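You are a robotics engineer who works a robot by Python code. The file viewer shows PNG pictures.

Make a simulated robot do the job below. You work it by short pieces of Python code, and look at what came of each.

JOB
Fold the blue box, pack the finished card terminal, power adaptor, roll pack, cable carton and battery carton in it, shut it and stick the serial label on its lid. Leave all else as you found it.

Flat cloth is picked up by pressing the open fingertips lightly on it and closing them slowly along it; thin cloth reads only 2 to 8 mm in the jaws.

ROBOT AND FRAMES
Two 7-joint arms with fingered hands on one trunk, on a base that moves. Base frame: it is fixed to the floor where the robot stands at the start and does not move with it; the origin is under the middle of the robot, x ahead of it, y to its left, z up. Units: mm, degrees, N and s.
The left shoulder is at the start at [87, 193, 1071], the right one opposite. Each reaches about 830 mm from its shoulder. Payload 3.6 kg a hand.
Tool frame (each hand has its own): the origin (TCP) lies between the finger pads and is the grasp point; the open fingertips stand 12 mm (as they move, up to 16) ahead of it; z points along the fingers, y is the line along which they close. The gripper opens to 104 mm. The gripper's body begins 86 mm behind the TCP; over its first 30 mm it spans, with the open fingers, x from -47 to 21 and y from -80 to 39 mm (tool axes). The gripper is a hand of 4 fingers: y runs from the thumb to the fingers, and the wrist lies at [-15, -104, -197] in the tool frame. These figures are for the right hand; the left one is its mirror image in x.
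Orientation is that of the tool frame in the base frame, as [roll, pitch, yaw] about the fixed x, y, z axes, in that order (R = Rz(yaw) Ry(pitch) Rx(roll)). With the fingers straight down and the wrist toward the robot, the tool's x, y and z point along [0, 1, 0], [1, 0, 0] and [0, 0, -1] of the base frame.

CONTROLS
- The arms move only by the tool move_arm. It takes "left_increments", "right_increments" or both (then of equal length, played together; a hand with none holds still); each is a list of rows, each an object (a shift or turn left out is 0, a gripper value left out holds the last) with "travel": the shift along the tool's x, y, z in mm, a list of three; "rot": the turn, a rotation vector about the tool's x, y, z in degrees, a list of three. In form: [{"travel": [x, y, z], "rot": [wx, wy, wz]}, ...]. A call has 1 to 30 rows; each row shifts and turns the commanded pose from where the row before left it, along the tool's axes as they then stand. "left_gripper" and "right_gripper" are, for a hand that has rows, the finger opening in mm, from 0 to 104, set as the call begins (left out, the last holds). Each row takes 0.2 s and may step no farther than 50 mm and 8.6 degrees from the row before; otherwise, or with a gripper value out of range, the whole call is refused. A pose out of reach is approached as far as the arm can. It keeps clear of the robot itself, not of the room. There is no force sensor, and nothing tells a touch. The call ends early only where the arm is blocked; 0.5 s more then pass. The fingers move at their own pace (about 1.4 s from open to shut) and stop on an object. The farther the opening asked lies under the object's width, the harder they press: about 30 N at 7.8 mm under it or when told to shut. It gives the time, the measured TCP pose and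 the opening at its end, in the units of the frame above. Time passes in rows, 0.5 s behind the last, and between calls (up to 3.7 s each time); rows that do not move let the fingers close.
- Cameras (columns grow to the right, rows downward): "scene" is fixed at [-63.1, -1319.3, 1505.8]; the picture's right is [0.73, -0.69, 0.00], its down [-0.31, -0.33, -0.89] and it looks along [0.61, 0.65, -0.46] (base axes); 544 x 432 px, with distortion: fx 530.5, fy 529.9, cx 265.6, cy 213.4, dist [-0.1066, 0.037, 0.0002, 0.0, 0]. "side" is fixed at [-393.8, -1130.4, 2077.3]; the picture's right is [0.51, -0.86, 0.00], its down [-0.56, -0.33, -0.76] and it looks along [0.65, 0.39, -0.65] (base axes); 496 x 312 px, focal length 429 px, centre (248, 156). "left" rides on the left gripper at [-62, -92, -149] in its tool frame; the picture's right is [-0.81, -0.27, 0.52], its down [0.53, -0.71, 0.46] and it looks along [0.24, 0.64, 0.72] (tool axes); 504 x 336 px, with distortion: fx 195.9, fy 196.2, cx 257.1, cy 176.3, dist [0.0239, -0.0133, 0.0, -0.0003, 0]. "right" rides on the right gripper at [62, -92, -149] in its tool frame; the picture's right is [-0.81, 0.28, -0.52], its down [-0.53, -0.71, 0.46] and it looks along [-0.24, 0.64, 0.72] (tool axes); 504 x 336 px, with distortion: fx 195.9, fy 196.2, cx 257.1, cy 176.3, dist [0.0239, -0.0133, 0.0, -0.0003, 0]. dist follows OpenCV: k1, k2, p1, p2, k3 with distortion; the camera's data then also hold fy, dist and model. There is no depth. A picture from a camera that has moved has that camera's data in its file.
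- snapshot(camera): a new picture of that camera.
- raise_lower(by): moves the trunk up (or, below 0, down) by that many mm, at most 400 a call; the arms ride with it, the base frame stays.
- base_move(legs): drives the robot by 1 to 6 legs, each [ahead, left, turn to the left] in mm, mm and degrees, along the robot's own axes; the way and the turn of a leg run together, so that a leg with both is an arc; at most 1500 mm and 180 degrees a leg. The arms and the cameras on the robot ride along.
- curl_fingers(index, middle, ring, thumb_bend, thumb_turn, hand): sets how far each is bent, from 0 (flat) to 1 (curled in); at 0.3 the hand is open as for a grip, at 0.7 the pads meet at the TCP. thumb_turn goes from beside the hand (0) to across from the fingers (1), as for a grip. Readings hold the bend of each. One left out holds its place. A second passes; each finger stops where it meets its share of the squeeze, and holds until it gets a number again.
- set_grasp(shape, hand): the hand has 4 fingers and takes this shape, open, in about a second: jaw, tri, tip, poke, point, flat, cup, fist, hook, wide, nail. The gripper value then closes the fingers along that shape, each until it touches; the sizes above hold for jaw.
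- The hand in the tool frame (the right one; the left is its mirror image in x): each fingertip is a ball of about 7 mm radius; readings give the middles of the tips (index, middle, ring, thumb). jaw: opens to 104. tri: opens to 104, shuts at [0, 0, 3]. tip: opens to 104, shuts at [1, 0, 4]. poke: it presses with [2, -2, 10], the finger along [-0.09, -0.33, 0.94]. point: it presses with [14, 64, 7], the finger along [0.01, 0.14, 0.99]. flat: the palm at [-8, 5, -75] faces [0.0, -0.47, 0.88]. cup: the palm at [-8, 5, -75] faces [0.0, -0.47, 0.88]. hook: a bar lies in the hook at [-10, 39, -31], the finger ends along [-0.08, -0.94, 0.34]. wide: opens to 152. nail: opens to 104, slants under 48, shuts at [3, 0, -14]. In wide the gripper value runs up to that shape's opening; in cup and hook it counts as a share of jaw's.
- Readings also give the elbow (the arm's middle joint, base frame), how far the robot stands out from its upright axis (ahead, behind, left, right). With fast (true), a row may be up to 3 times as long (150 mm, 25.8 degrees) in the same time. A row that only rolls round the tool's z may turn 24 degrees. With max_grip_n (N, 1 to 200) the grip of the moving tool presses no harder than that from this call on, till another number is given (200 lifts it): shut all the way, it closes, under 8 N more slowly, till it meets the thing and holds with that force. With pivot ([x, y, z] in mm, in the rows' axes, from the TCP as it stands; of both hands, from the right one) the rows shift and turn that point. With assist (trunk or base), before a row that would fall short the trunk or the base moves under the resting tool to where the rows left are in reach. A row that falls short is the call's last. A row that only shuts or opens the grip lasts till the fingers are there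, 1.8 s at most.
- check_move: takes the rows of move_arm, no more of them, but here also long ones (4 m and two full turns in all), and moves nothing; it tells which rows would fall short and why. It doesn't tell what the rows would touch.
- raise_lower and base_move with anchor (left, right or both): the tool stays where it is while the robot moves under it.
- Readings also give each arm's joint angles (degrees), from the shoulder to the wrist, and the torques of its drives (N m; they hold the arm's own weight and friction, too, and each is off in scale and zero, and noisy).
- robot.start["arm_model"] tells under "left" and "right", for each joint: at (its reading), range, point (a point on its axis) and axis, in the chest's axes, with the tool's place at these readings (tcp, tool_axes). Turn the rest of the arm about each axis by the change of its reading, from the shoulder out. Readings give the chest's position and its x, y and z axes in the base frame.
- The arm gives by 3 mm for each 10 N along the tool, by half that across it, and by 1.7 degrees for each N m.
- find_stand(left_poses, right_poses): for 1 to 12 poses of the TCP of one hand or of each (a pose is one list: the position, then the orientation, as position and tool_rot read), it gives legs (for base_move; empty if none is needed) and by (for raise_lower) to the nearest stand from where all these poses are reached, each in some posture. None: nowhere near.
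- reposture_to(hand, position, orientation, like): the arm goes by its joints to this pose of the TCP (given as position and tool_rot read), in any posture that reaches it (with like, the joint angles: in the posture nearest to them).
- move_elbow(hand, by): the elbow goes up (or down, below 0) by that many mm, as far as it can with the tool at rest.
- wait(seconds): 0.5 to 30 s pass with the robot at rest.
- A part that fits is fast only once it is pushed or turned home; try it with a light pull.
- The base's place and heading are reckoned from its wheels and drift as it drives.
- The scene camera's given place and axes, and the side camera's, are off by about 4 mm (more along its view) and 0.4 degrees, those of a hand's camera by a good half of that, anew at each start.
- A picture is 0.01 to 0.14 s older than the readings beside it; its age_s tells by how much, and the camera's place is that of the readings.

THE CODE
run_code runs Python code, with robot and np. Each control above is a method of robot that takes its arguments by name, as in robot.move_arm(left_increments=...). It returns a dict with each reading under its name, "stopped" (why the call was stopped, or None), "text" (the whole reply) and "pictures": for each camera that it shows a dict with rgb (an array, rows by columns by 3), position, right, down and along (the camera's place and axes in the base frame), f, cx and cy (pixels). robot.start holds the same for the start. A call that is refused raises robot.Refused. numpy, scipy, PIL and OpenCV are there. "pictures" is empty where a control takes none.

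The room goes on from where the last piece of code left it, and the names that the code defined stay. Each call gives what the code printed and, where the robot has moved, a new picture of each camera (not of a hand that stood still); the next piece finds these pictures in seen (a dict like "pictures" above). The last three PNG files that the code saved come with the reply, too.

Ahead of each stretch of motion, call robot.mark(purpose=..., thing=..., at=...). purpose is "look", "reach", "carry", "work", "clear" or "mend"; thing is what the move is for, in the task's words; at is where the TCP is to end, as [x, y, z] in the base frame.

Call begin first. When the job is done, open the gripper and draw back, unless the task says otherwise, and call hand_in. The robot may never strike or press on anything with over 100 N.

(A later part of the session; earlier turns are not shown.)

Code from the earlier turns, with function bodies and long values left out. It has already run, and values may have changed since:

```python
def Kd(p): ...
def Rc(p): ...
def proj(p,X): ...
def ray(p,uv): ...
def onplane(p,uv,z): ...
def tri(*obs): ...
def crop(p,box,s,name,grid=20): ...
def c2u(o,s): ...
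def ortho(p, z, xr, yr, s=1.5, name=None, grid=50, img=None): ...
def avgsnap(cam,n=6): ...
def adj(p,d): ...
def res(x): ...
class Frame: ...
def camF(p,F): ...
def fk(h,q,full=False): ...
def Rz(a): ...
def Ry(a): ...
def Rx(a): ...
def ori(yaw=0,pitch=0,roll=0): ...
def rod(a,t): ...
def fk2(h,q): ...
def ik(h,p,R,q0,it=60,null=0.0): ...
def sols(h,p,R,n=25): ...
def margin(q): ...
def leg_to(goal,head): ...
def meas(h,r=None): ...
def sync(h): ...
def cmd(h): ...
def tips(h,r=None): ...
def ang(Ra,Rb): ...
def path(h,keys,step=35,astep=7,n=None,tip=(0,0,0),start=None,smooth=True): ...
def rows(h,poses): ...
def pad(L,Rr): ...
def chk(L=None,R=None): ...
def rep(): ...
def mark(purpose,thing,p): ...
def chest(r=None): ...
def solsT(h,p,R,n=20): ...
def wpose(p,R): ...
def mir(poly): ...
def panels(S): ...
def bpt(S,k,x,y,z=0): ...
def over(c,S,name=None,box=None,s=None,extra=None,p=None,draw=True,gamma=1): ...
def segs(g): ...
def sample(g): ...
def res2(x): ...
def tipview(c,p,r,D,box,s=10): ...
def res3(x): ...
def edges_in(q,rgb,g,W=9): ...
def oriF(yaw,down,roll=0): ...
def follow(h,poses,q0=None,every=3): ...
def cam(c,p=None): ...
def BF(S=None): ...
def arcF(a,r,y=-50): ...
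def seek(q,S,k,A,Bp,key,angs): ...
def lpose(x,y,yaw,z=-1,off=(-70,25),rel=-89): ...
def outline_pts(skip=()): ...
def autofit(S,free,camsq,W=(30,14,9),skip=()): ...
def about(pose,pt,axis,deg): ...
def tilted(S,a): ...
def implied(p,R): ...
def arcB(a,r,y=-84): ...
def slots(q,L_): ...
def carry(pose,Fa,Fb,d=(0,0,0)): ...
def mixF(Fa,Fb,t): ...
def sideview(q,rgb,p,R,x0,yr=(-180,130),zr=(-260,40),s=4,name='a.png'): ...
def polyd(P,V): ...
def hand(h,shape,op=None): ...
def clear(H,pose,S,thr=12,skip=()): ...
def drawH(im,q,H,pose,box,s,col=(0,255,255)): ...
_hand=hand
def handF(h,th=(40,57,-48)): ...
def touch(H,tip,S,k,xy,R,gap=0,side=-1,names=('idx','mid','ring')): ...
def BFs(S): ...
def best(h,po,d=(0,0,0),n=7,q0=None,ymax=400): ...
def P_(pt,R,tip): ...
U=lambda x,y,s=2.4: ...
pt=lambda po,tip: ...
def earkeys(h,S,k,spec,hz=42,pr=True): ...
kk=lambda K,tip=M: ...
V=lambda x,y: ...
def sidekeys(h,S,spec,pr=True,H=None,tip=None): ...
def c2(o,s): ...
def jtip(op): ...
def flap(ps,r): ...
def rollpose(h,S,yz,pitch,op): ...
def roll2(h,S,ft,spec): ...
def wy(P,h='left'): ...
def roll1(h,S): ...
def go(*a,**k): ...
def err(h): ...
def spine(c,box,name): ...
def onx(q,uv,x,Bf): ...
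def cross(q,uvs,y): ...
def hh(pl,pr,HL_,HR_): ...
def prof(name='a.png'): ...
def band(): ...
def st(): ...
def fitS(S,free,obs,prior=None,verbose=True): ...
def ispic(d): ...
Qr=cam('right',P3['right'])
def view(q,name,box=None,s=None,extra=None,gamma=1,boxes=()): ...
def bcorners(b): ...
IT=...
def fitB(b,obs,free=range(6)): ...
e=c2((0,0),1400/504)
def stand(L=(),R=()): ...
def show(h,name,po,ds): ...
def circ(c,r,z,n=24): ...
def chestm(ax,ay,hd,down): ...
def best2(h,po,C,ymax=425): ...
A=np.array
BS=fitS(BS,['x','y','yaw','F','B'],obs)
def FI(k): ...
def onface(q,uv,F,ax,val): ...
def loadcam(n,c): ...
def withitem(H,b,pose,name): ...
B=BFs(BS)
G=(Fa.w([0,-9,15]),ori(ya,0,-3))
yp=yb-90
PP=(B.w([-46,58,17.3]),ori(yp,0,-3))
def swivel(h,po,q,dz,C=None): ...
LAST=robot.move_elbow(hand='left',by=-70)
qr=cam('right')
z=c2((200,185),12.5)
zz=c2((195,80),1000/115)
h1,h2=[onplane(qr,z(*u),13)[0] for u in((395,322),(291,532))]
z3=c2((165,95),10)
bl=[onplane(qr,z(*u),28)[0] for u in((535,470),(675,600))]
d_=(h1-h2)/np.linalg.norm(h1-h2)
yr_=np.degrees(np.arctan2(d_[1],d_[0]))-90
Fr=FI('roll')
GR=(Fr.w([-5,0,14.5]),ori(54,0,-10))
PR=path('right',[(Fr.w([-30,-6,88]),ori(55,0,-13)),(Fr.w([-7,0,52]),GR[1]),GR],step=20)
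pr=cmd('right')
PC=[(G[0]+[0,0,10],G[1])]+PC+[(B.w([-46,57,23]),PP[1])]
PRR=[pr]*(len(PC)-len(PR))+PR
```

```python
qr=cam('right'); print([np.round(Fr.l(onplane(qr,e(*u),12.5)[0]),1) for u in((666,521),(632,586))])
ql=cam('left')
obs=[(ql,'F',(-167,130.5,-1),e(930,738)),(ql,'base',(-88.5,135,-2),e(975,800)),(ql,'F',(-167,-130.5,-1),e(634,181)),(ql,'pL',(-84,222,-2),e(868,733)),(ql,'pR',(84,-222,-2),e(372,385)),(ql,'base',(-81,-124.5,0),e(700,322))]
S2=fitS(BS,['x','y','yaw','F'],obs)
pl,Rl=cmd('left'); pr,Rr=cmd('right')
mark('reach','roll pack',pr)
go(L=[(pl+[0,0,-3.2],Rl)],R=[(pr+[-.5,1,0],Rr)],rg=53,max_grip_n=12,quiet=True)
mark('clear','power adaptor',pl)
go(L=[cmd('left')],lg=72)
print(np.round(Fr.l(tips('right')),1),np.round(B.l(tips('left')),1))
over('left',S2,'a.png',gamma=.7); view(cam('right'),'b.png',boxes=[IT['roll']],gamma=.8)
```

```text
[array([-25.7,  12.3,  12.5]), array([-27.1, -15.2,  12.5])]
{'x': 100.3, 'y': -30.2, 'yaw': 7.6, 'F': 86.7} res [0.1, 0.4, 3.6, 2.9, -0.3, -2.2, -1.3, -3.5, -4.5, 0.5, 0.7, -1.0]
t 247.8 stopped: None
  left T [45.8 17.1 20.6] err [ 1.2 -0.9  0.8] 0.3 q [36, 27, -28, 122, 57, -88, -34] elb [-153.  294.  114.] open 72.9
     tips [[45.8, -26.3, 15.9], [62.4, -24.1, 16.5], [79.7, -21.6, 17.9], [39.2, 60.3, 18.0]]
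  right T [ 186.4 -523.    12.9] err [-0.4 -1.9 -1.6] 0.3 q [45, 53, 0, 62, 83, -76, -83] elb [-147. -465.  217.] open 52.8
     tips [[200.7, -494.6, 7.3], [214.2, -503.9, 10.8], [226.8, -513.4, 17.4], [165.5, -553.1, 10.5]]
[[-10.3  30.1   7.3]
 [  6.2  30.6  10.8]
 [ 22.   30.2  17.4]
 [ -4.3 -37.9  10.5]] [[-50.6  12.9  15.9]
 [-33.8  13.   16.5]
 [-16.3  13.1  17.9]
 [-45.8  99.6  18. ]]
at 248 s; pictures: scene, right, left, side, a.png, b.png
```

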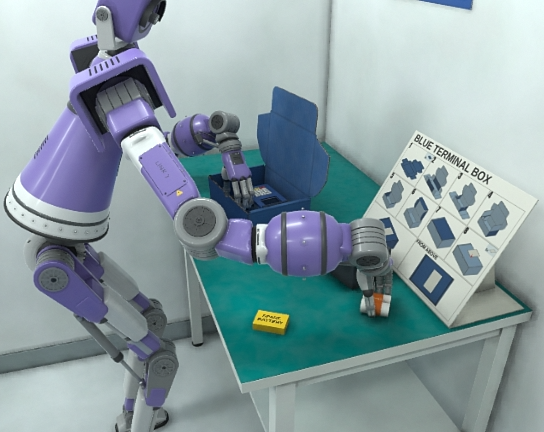

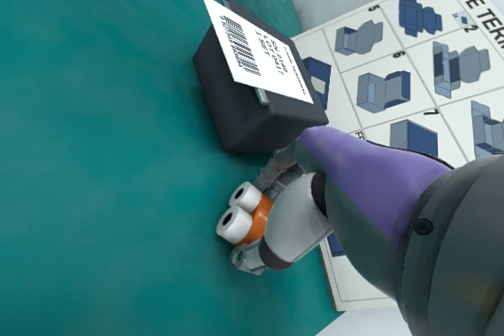

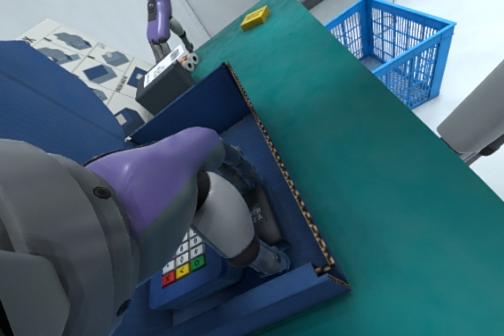

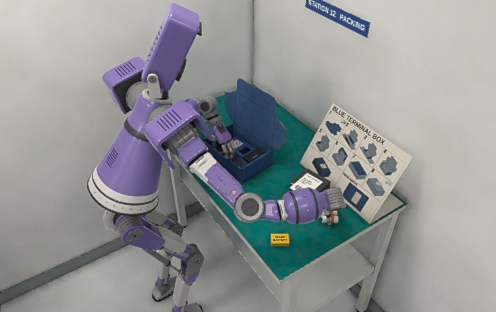

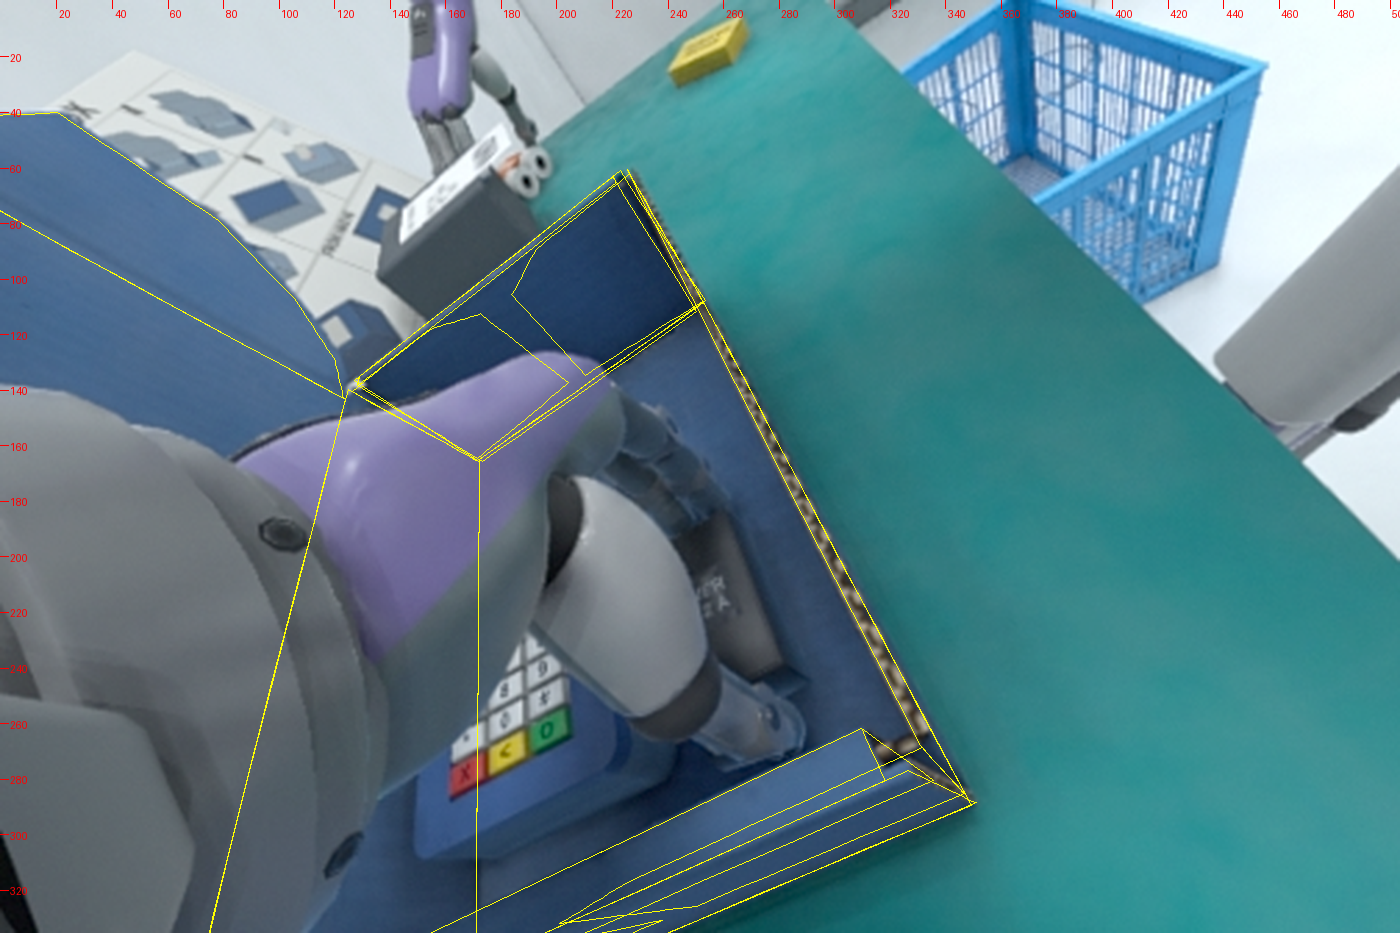

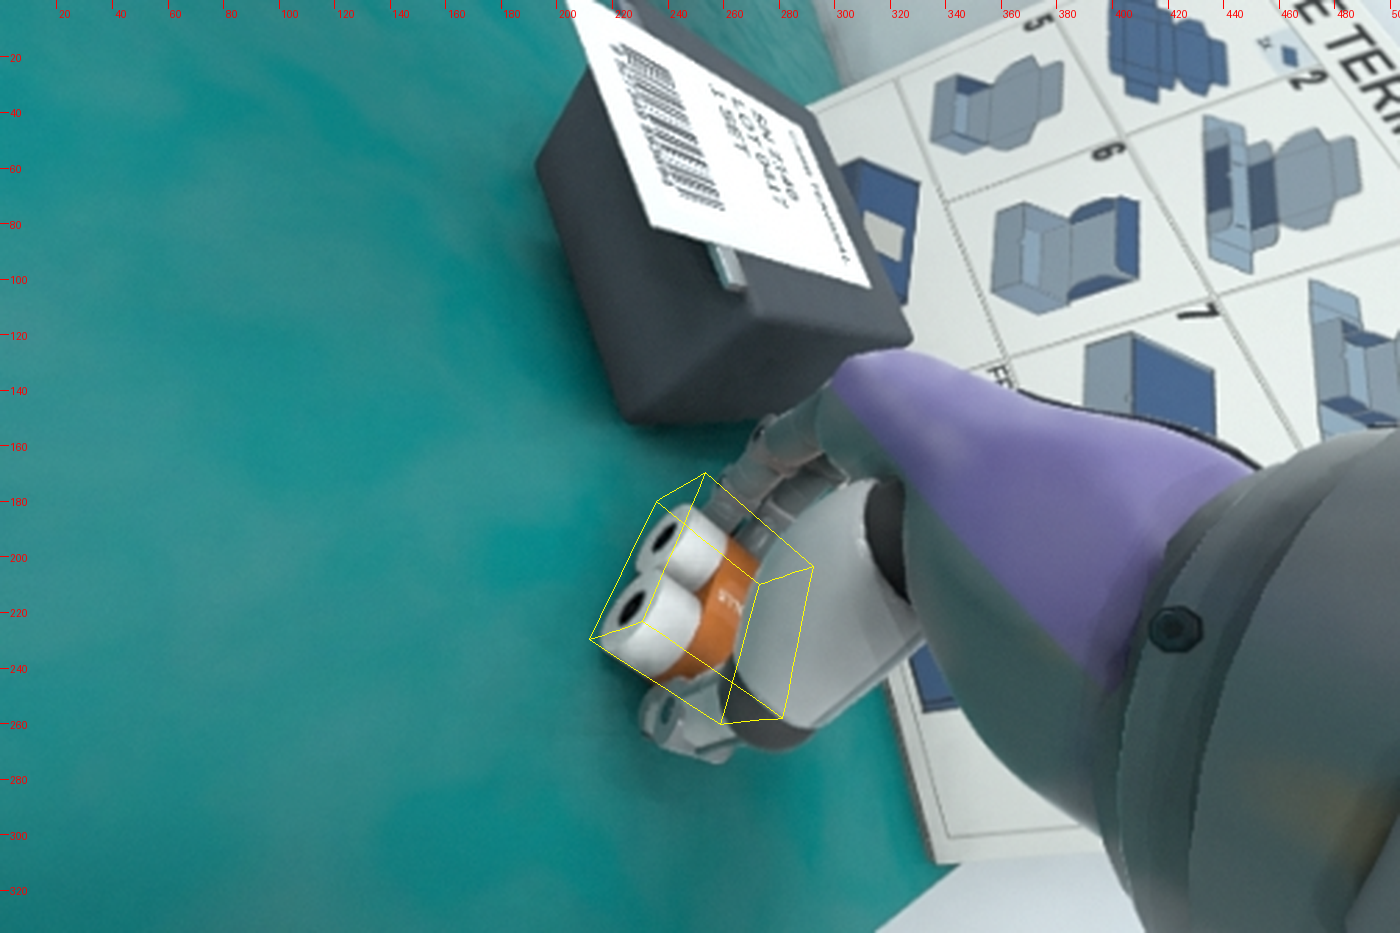

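```python
BS=dict(S2); BS['F']=86.2; B=BFs(BS); yb=BS['yaw']
Fc=FI('cable'); yc=IT['cable'][2]
for ln in(0,8,15): print(ln,best2('left',(Fc.w([0,-8,13]),ori(yc,1,ln)),chest()))
def armclear(h,poses,q0=None,every=1,S=None,thr=25):
    pc,Rch=chest(); q=np.array(LAST[h+'_joint angles'] if q0 is None else q0,float); S=S or BS
    for i,(p,R) in enumerate(poses):
        q,e_=ik(h,Rch.T@(p-pc),Rch.T@R,q,null=.03); pts=fk2(h,q)[2]@Rch.T+pc; el=pts[3]; wr=p+R@A([15 if h=='left' else -15,-104,-197])
        P_=np.array([el+(wr-el)*t for t in np.linspace(0,1,12)]); r_=np.interp(np.linspace(0,1,12),[0,.15,.3,.5,.7,.85,1],[65,55,45,65,68,50,48])
        if i%every==0 or i==len(poses)-1: print('   ',i,np.round(p),np.round(q).astype(int).tolist(),np.round(el),clear((np.array(['arm']*12),P_,r_),(np.zeros(3),np.eye(3)),S,thr,skip=('base',)),'' if e_<1e-3 else 'ERR %.3f'%e_)
    return q
pl,Rl=cmd('left'); pr,Rr=cmd('right')
GC=(Fc.w([0,-8,13]),ori(yc,1,12)); HC=(Fc.w([-25,5,85]),GC[1])
PL=path('left',[(pl+[0,0,45],Rl),(B.w([-45,60,102]),Rl),(A([70,90,118]),ori(-64,0,-3)),(A([88,195,116]),ori(-38,0,-3)),(A([170,290,108]),ori(-22,0,0)),(A([290,305,98]),ori(-25,1,6)),HC],step=40,astep=7)
Hroll=withitem(_hand('right','jaw',53),[*(Fr.w([1.5,-4,0])[:2]),-36,57,56,28],meas('right'),'roll')
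PRp=(B.w([-46,-60,15]),ori(yb+90,0,-10))
PR=[(pr,Rr)]+path('right',[(pr+[0,0,14],Rr),(pr+[-8,-4,62],Rr),(A([150,-450,128]),ori(62,0,-10)),(A([95,-270,130]),ori(84,0,-10)),(B.w([-44,-74,116]),ori(yb+89,0,-10)),(B.w([-47,-60,70]),PRp[1]),(B.w([-47,-60,42]),PRp[1])],step=36,astep=7)
print(len(PL),len(PR)); L2,R2=pad(PL,PR)
for i,(a_,b_) in enumerate(zip(L2,R2)): print(i,clear(_hand('left','jaw',72 if i<4 else 120),a_,BS,15,skip=('base','eFL','eFR','eBL','eBR','SL','SR')),clear(Hroll,b_,BS,18,skip=('base','eFL','eFR','eBL','eBR','SL','SR')),hh(a_,b_,_hand('left','jaw',72),Hroll))
q=armclear('left',PL+[GC],every=2); q=armclear('right',PR,every=3); chk(L=PL,R=PR)
```

```text
0 (33, [88, 32, -63, 35, 90, -46, -38], [18, 308, 275])
8 (46, [86, 36, -65, 48, 75, -42, -24], [4, 327, 268])
15 (54, [84, 37, -65, 56, 61, -41, -14], [-4, 334, 263])
19 19
0 ['thumb-IL 14@-47,221'] ['idx-table 1'] ring-idx 445
1 [] [] ring-idx 448
2 [] [] ring-idx 460
3 [] [] idx-idx 462
4 [] [] idx-idx 452
5 [] [] idx-idx 442
6 [] [] idx-idx 436
7 [] [] idx-idx 432
8 ['ring-dL 11@203,178'] [] idx-idx 428
9 [] [] idx-idx 427
10 [] [] idx-idx 432
11 [] [] idx-ring 438
12 [] [] cam-idx 420
13 [] [] cam-mid 385
14 [] [] cam-ring 352
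15 [] [] cam-ring 329
16 [] [] cam-ring 320
17 [] [] cam-ring 323
18 [] ['thumb-pR 13@-55,-247', 'thumb-IR 12@-55,-218'] cam-ring 332
    0 [45. 18. 55.] [40, 28, -28, 126, 61, -91, -29] [-136.  299.  121.] [] 
    2 [ 51.  32. 108.] [47, 31, -27, 130, 67, -94, -18] [-107.  318.  145.] [] 
    4 [ 68.  81. 118.] [44, 41, -20, 132, 69, -89, -12] [-129.  361.  166.] [] 
    6 [ 77. 129. 118.] [37, 49, -13, 134, 68, -83, -6] [-163.  397.  187.] [] 
    8 [ 84. 180. 116.] [27, 55, -3, 134, 67, -77, 0] [-199.  423.  210.] [] 
    10 [111. 238. 114.] [22, 59, 4, 128, 67, -73, 1] [-214.  435.  226.] [] 
    12 [165. 288. 108.] [31, 59, -2, 116, 63, -71, 2] [-189.  433.  229.] [] 
    14 [231. 301. 103.] [48, 54, -14, 102, 59, -71, -6] [-136.  414.  223.] [] 
    16 [303. 305.  96.] [62, 45, -22, 85, 55, -69, -16] [-77. 380. 223.] [] 
    18 [371. 291.  85.] [74, 35, -29, 66, 49, -64, -24] [-22. 335. 235.] [] 
    19 [388. 268.  13.] [73, 28, -31, 53, 47, -53, -29] [ -9. 300. 219.] [] 
    0 [ 187. -521.   14.] [44, 53, 0, 63, 84, -75, -83] [-151. -468.  219.] [] 
    3 [ 170. -509.  102.] [40, 61, 4, 77, 90, -81, -73] [-174. -494.  252.] [] 
    6 [ 139. -417.  129.] [29, 64, 8, 99, 94, -80, -63] [-202. -502.  257.] [] 
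    9 [ 108. -322.  130.] [29, 64, 2, 115, 94, -78, -58] [-201. -500.  254.] [] 
    12 [  86. -222.  129.] [42, 59, -15, 126, 88, -79, -49] [-164. -481.  234.] [] 
    15 [  69. -121.  120.] [54, 46, -33, 130, 78, -81, -39] [-108. -433.  200.] [] 
    18 [ 62. -96.  42.] [48, 43, -42, 125, 69, -73, -46] [-124. -419.  176.] [] 
check: every row is in reach
at 248 s; pictures: scene, side
```

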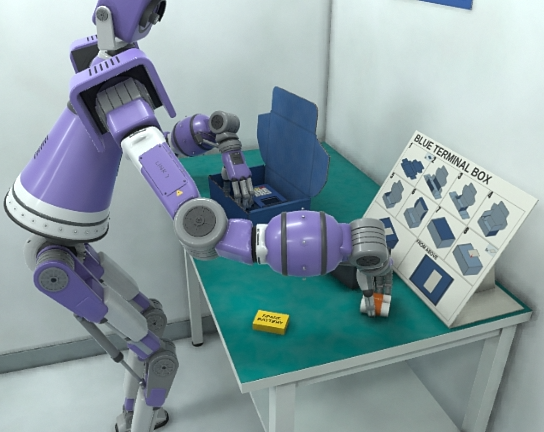

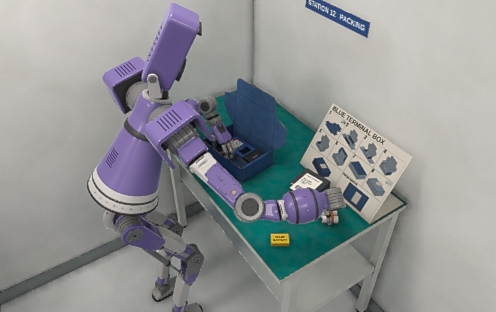

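```python
def fol(h,poses,q0=None,null=0,every=2,S=None,thr=25,show=True):
    pc,Rch=chest(); q=np.array(LAST[h+'_joint angles'] if q0 is None else q0,float); S=S or BS; ym=-1e9
    for i,(p,R) in enumerate(poses):
        q,e_=ik(h,Rch.T@(p-pc),Rch.T@R,q,null=null); pts=fk2(h,q)[2]@Rch.T+pc; el=pts[3]; wr=p+R@A([15 if h=='left' else -15,-104,-197]); ym=max(ym,abs(el[1]))
        P_=np.array([el+(wr-el)*t for t in np.linspace(0,1,12)]); r_=np.interp(np.linspace(0,1,12),[0,.15,.3,.5,.7,.85,1],[65,55,45,65,68,50,48])
        if show and (i%every==0 or i==len(poses)-1): print('   ',i,np.round(p),np.round(q).astype(int).tolist(),np.round(el),clear((np.array(['arm']*12),P_,r_),(np.zeros(3),np.eye(3)),S,thr,skip=('base',)),'' if e_<1e-3 else 'ERR %.3f'%e_)
    print('  max |elbow y|',round(ym),'end',np.round(q).astype(int).tolist(),np.round(el)); return q
for nl in(0,.005,.01): fol('left',PC,q0=[40,22,4,99,24,-78,4],null=nl,show=False)
PL=path('left',[(pl+[0,0,45],Rl),(B.w([-45,60,102]),Rl),(A([66,90,118]),ori(-64,0,-3)),(A([78,195,116]),ori(-36,0,-3)),(A([170,288,108]),ori(-18,2,0)),(A([290,300,98]),ori(-24,1,6)),HC],step=40,astep=7)
print([clear(_hand('left','jaw',110),a_,BS,15,skip=('base','eFL','eFR','eBL','eBR','SL','SR')) for a_ in PL[4:]])
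q=fol('left',PL+[GC],null=0.0)
```

```text
max |elbow y| 325 end [34, 22, -24, 122, 55, -93, -37] [-163.  272.  101.]
  max |elbow y| 337 end [37, 27, -29, 122, 58, -88, -34] [-153.  295.  113.]
  max |elbow y| 348 end [39, 30, -32, 122, 60, -84, -31] [-145.  310.  124.]
[[], [], [], [], [], [], [], [], [], [], [], [], [], [], []]
    0 [45. 18. 56.] [40, 26, -27, 126, 60, -93, -29] [-138.  293.  117.] [] 
    2 [ 51.  33. 109.] [45, 27, -22, 130, 64, -99, -20] [-114.  297.  129.] [] 
    4 [ 65.  84. 118.] [40, 32, -13, 133, 65, -98, -15] [-138.  327.  136.] [] 
    6 [ 71. 131. 118.] [33, 36, -3, 135, 63, -95, -10] [-171.  348.  140.] [] 
    8 [ 75. 178. 117.] [26, 38, 7, 136, 61, -93, -6] [-202.  361.  143.] [] 
    10 [ 99. 234. 114.] [23, 39, 14, 132, 58, -91, -6] [-214.  368.  147.] [] 
    12 [160. 285. 109.] [30, 39, 12, 119, 52, -87, -6] [-185.  369.  153.] [] 
    14 [227. 297. 104.] [44, 39, 2, 105, 48, -83, -11] [-131.  363.  167.] [] 
    16 [301. 300.  97.] [58, 35, -8, 86, 45, -78, -21] [-71. 343. 188.] [] 
    18 [371. 291.  85.] [71, 29, -15, 66, 40, -69, -31] [-18. 308. 214.] [] 
    19 [388. 268.  13.] [71, 23, -17, 53, 38, -57, -35] [ -9. 278. 204.] [] 
  max |elbow y| 370 end [71, 23, -17, 53, 38, -57, -35] [ -9. 278. 204.]
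at 248 s; pictures: none, as the robot has not moved
```

```python
q=fol('left',PL+[GC],null=0.005,show=False)
mark('carry','roll pack',PRp[0])
go(L=PL[:3],R=PR[:3],rg=49,max_grip_n=12)
over('left',BS,'a.png',gamma=.7,draw=False); view(cam('right'),'b.png',gamma=.8)
```

```text
max |elbow y| 387 end [71, 24, -21, 53, 41, -56, -33] [ -9. 285. 208.]
t 248.9 stopped: None
  left T [ 51.4  33.2 109.7] err [-0.1  0.2  1. ] 0.6 q [45, 27, -22, 131, 64, -99, -20] elb [-116.  296.  128.] open 72.9
     tips [[54.6, -10.1, 105.5], [71.0, -6.6, 106.1], [88.1, -2.9, 107.6], [41.6, 75.8, 106.6]]
  right T [ 178.3 -525.    76.1] err [ 0.1 -0.  -2.1] 0.3 q [43, 58, 3, 71, 86, -80, -76] elb [-163. -484.  242.] open 50.6
     tips [[192.6, -496.8, 70.9], [205.9, -506.5, 73.4], [219.1, -516.6, 79.6], [157.2, -554.2, 73.0]]
at 249 s; pictures: scene, right, left, side, a.png, b.png
```

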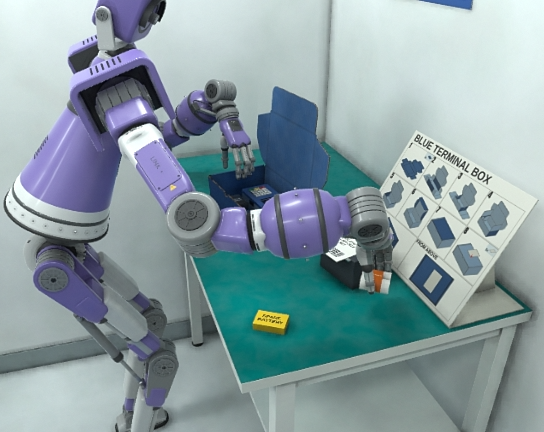

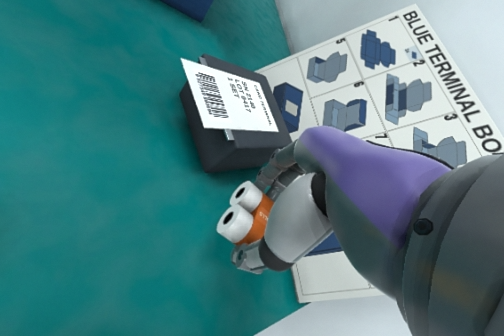

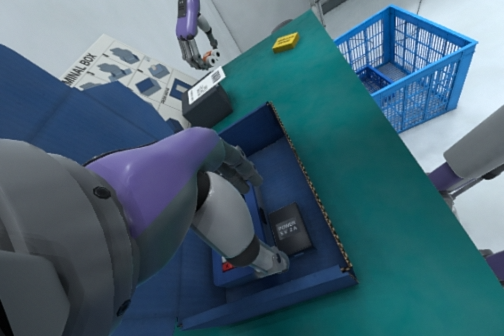

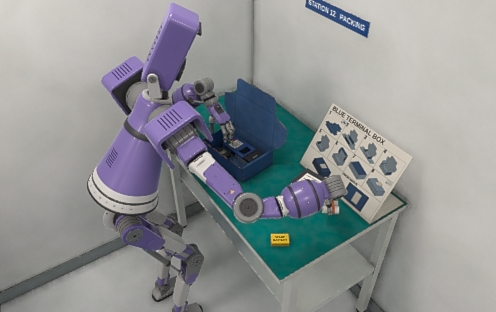

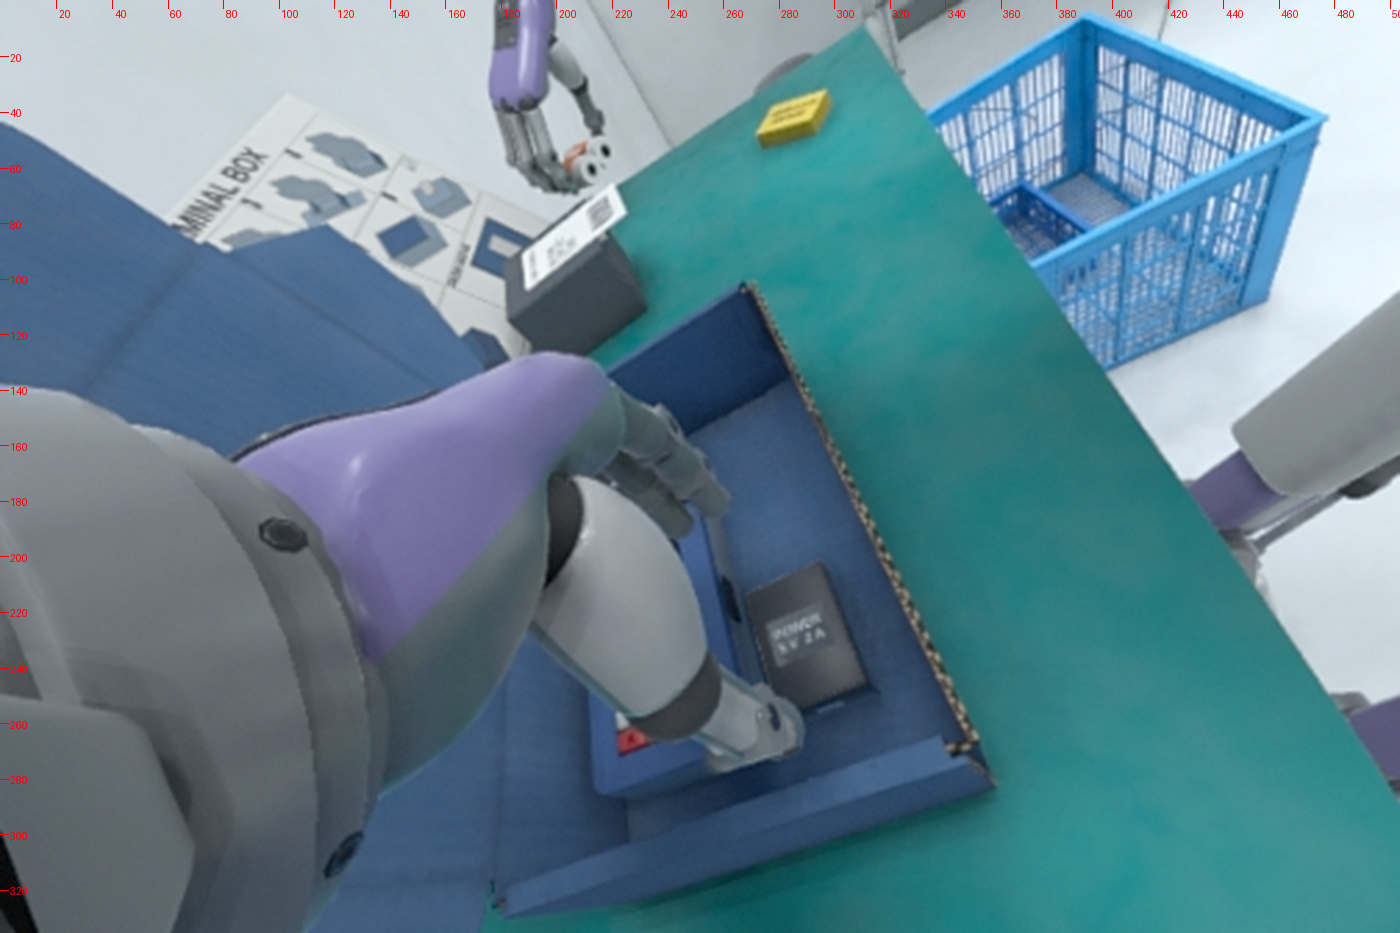

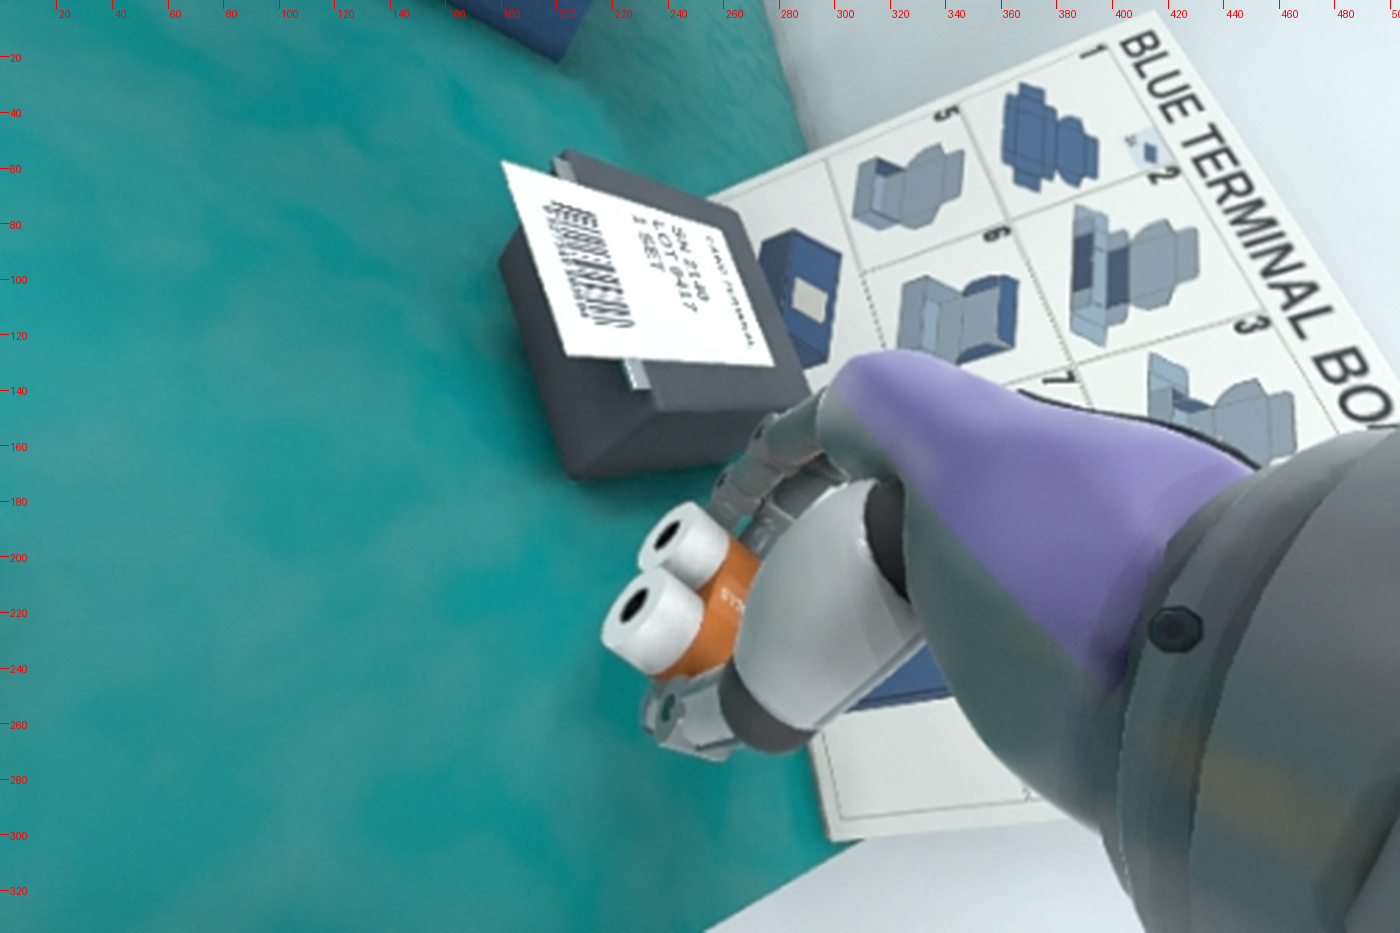

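```python
QRlab2=cam('right')
go(L=PL[3:],R=PR[3:],lg=122)
print(np.round(B.l(meas('right')[0]),1))
ql=cam('left'); qr=cam('right'); view(ql,'a.png',boxes=[IT['cable']],gamma=.9); over('right',BS,'b.png',gamma=.7)
```

```text
t 253.2 stopped: None
  left T [372.7 288.5  88. ] err [ 1.2 -2.7  3. ] 0.3 q [71, 28, -15, 66, 39, -70, -30] elb [-21. 305. 215.] open 122.0
     tips [[429.9, 251.5, 90.6], [437.8, 266.6, 92.7], [445.8, 280.0, 99.5], [311.4, 320.0, 88.8]]
  right T [ 58.5 -97.8  40. ] err [-3.1 -2.  -2. ] 0.5 q [42, 38, -33, 125, 66, -81, -50] elb [-141. -397.  148.] open 50.3
     tips [[49.3, -67.5, 35.0], [65.6, -65.4, 37.4], [82.3, -63.7, 43.4], [63.4, -133.5, 36.7]]
[-50.3 -61.5  40. ]
at 253 s; pictures: scene, right, left, side, a.png, b.png
```

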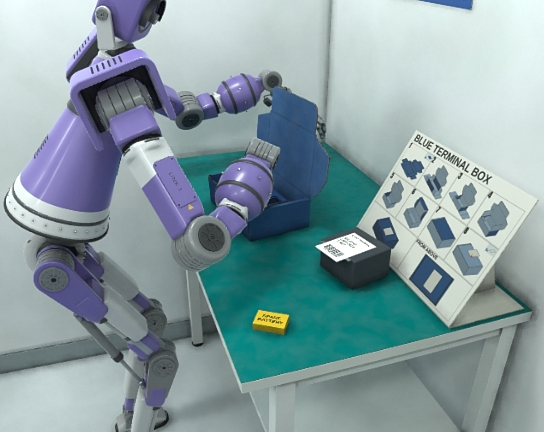

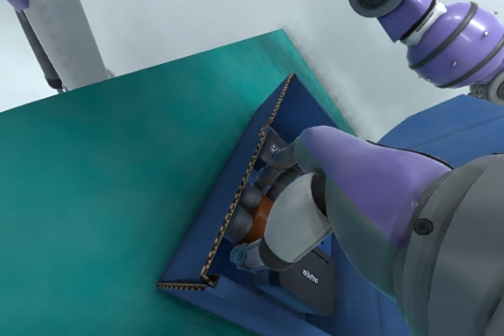

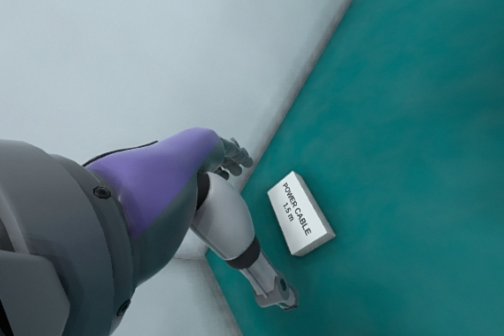

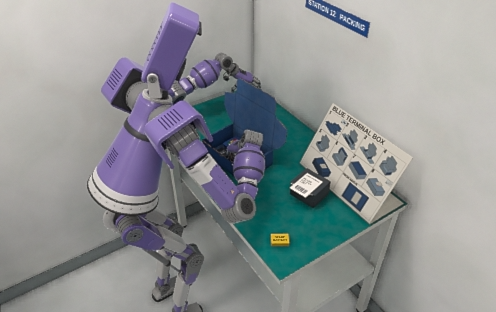

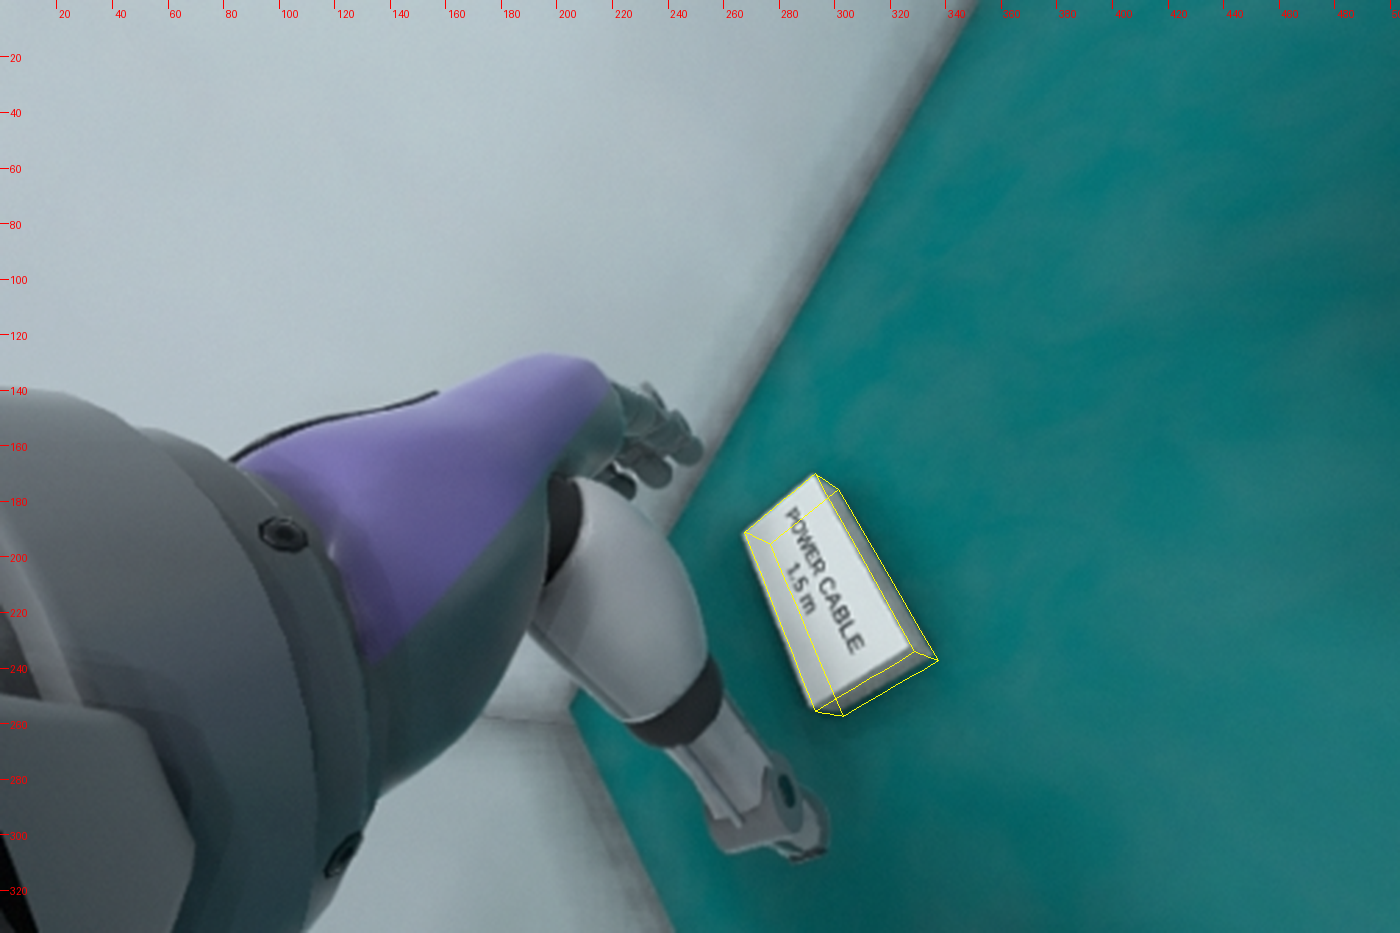

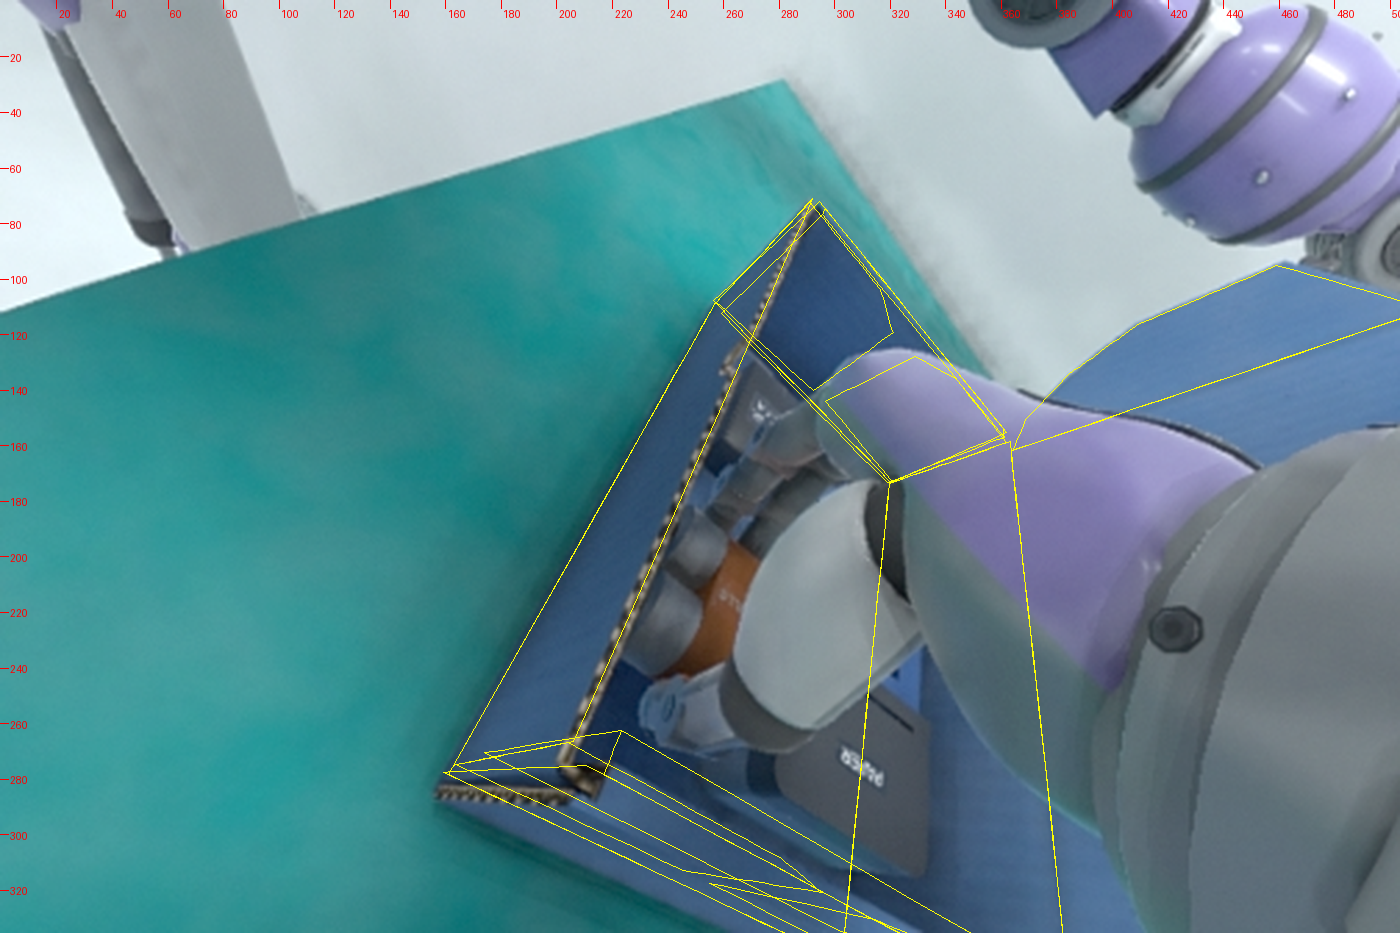

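```python
IT['cable']=fitB(IT['cable'],[(ql,4,e(743,533)),(ql,7,e(814,473)),(ql,6,e(913,649)),(ql,5,e(813,708)),(ql,2,e(937,658)),(ql,1,e(840,714))],free=[0,1,2,3,4])
Fc=FI('cable'); yc=IT['cable'][2]; el_=err('left'); er_=err('right')
GC=(Fc.w([0,-8,13.5])-el_,ori(yc,1,12))
PL=path('left',[(Fc.w([-4,-6,50])-el_,GC[1]),GC],n=5)
PR=[(B.w([x_,-61,z_])-er_,PRp[1]) for x_,z_ in((-49,32),(-47,24),(-45,18.5),(-43.5,16),(-43,15))]
mark('carry','roll pack',PR[-1][0]); go(L=PL,R=PR)
print(np.round(B.l(meas('right')[0]),1),np.round(Fc.l(tips('left')),1))
ql1=cam('left'); view(ql1,'a.png',boxes=[IT['cable']],gamma=.9)
if abs(err('left')-el_).max()<3:
    mark('reach','cable carton',GC[0]); go(L=[GC],R=[PR[-1]],lg=90,rg=68,max_grip_n=10); print(np.round(Fc.l(tips('left')),1))
view(cam('left'),'b.png',boxes=[IT['cable']],gamma=.9); over('right',BS,'c.png',gamma=.7,draw=False)
```

```text
[392.4, 275.1, -27.4, 95.3, 49.3, 21.8] res [0.1, -0.2, 0.2, 0.1, -0.2, -0.2, -0.2, 0.5, -0.1, -0.2, 0.3, 0.0]
t 254.7 stopped: None
  left T [387.3 269.   10. ] err [-0.2 -1.6 -0.6] 0.3 q [70, 22, -17, 52, 38, -57, -35] elb [ -9. 277. 203.] open 122.0
     tips [[444.5, 232.1, 12.7], [452.4, 247.2, 14.7], [460.4, 260.6, 21.5], [326.0, 300.6, 10.8]]
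  right T [ 68.1 -95.3  17.3] err [-0.8 -0.9  0.2] 0.5 q [41, 36, -34, 120, 65, -78, -53] elb [-146. -391.  144.] open 50.9
     tips [[58.9, -64.9, 12.3], [75.2, -62.8, 14.8], [91.5, -60.5, 22.7], [73.0, -130.9, 14.0]]
[-40.5 -60.2  17.3] [[ 66.1 -14.2  12.7]
 [ 66.2   2.8  14.7]
 [ 67.   18.4  21.5]
 [-70.7  -7.9  10.8]]
at 255 s; pictures: scene, right, left, side, a.png, b.png, c.png
```

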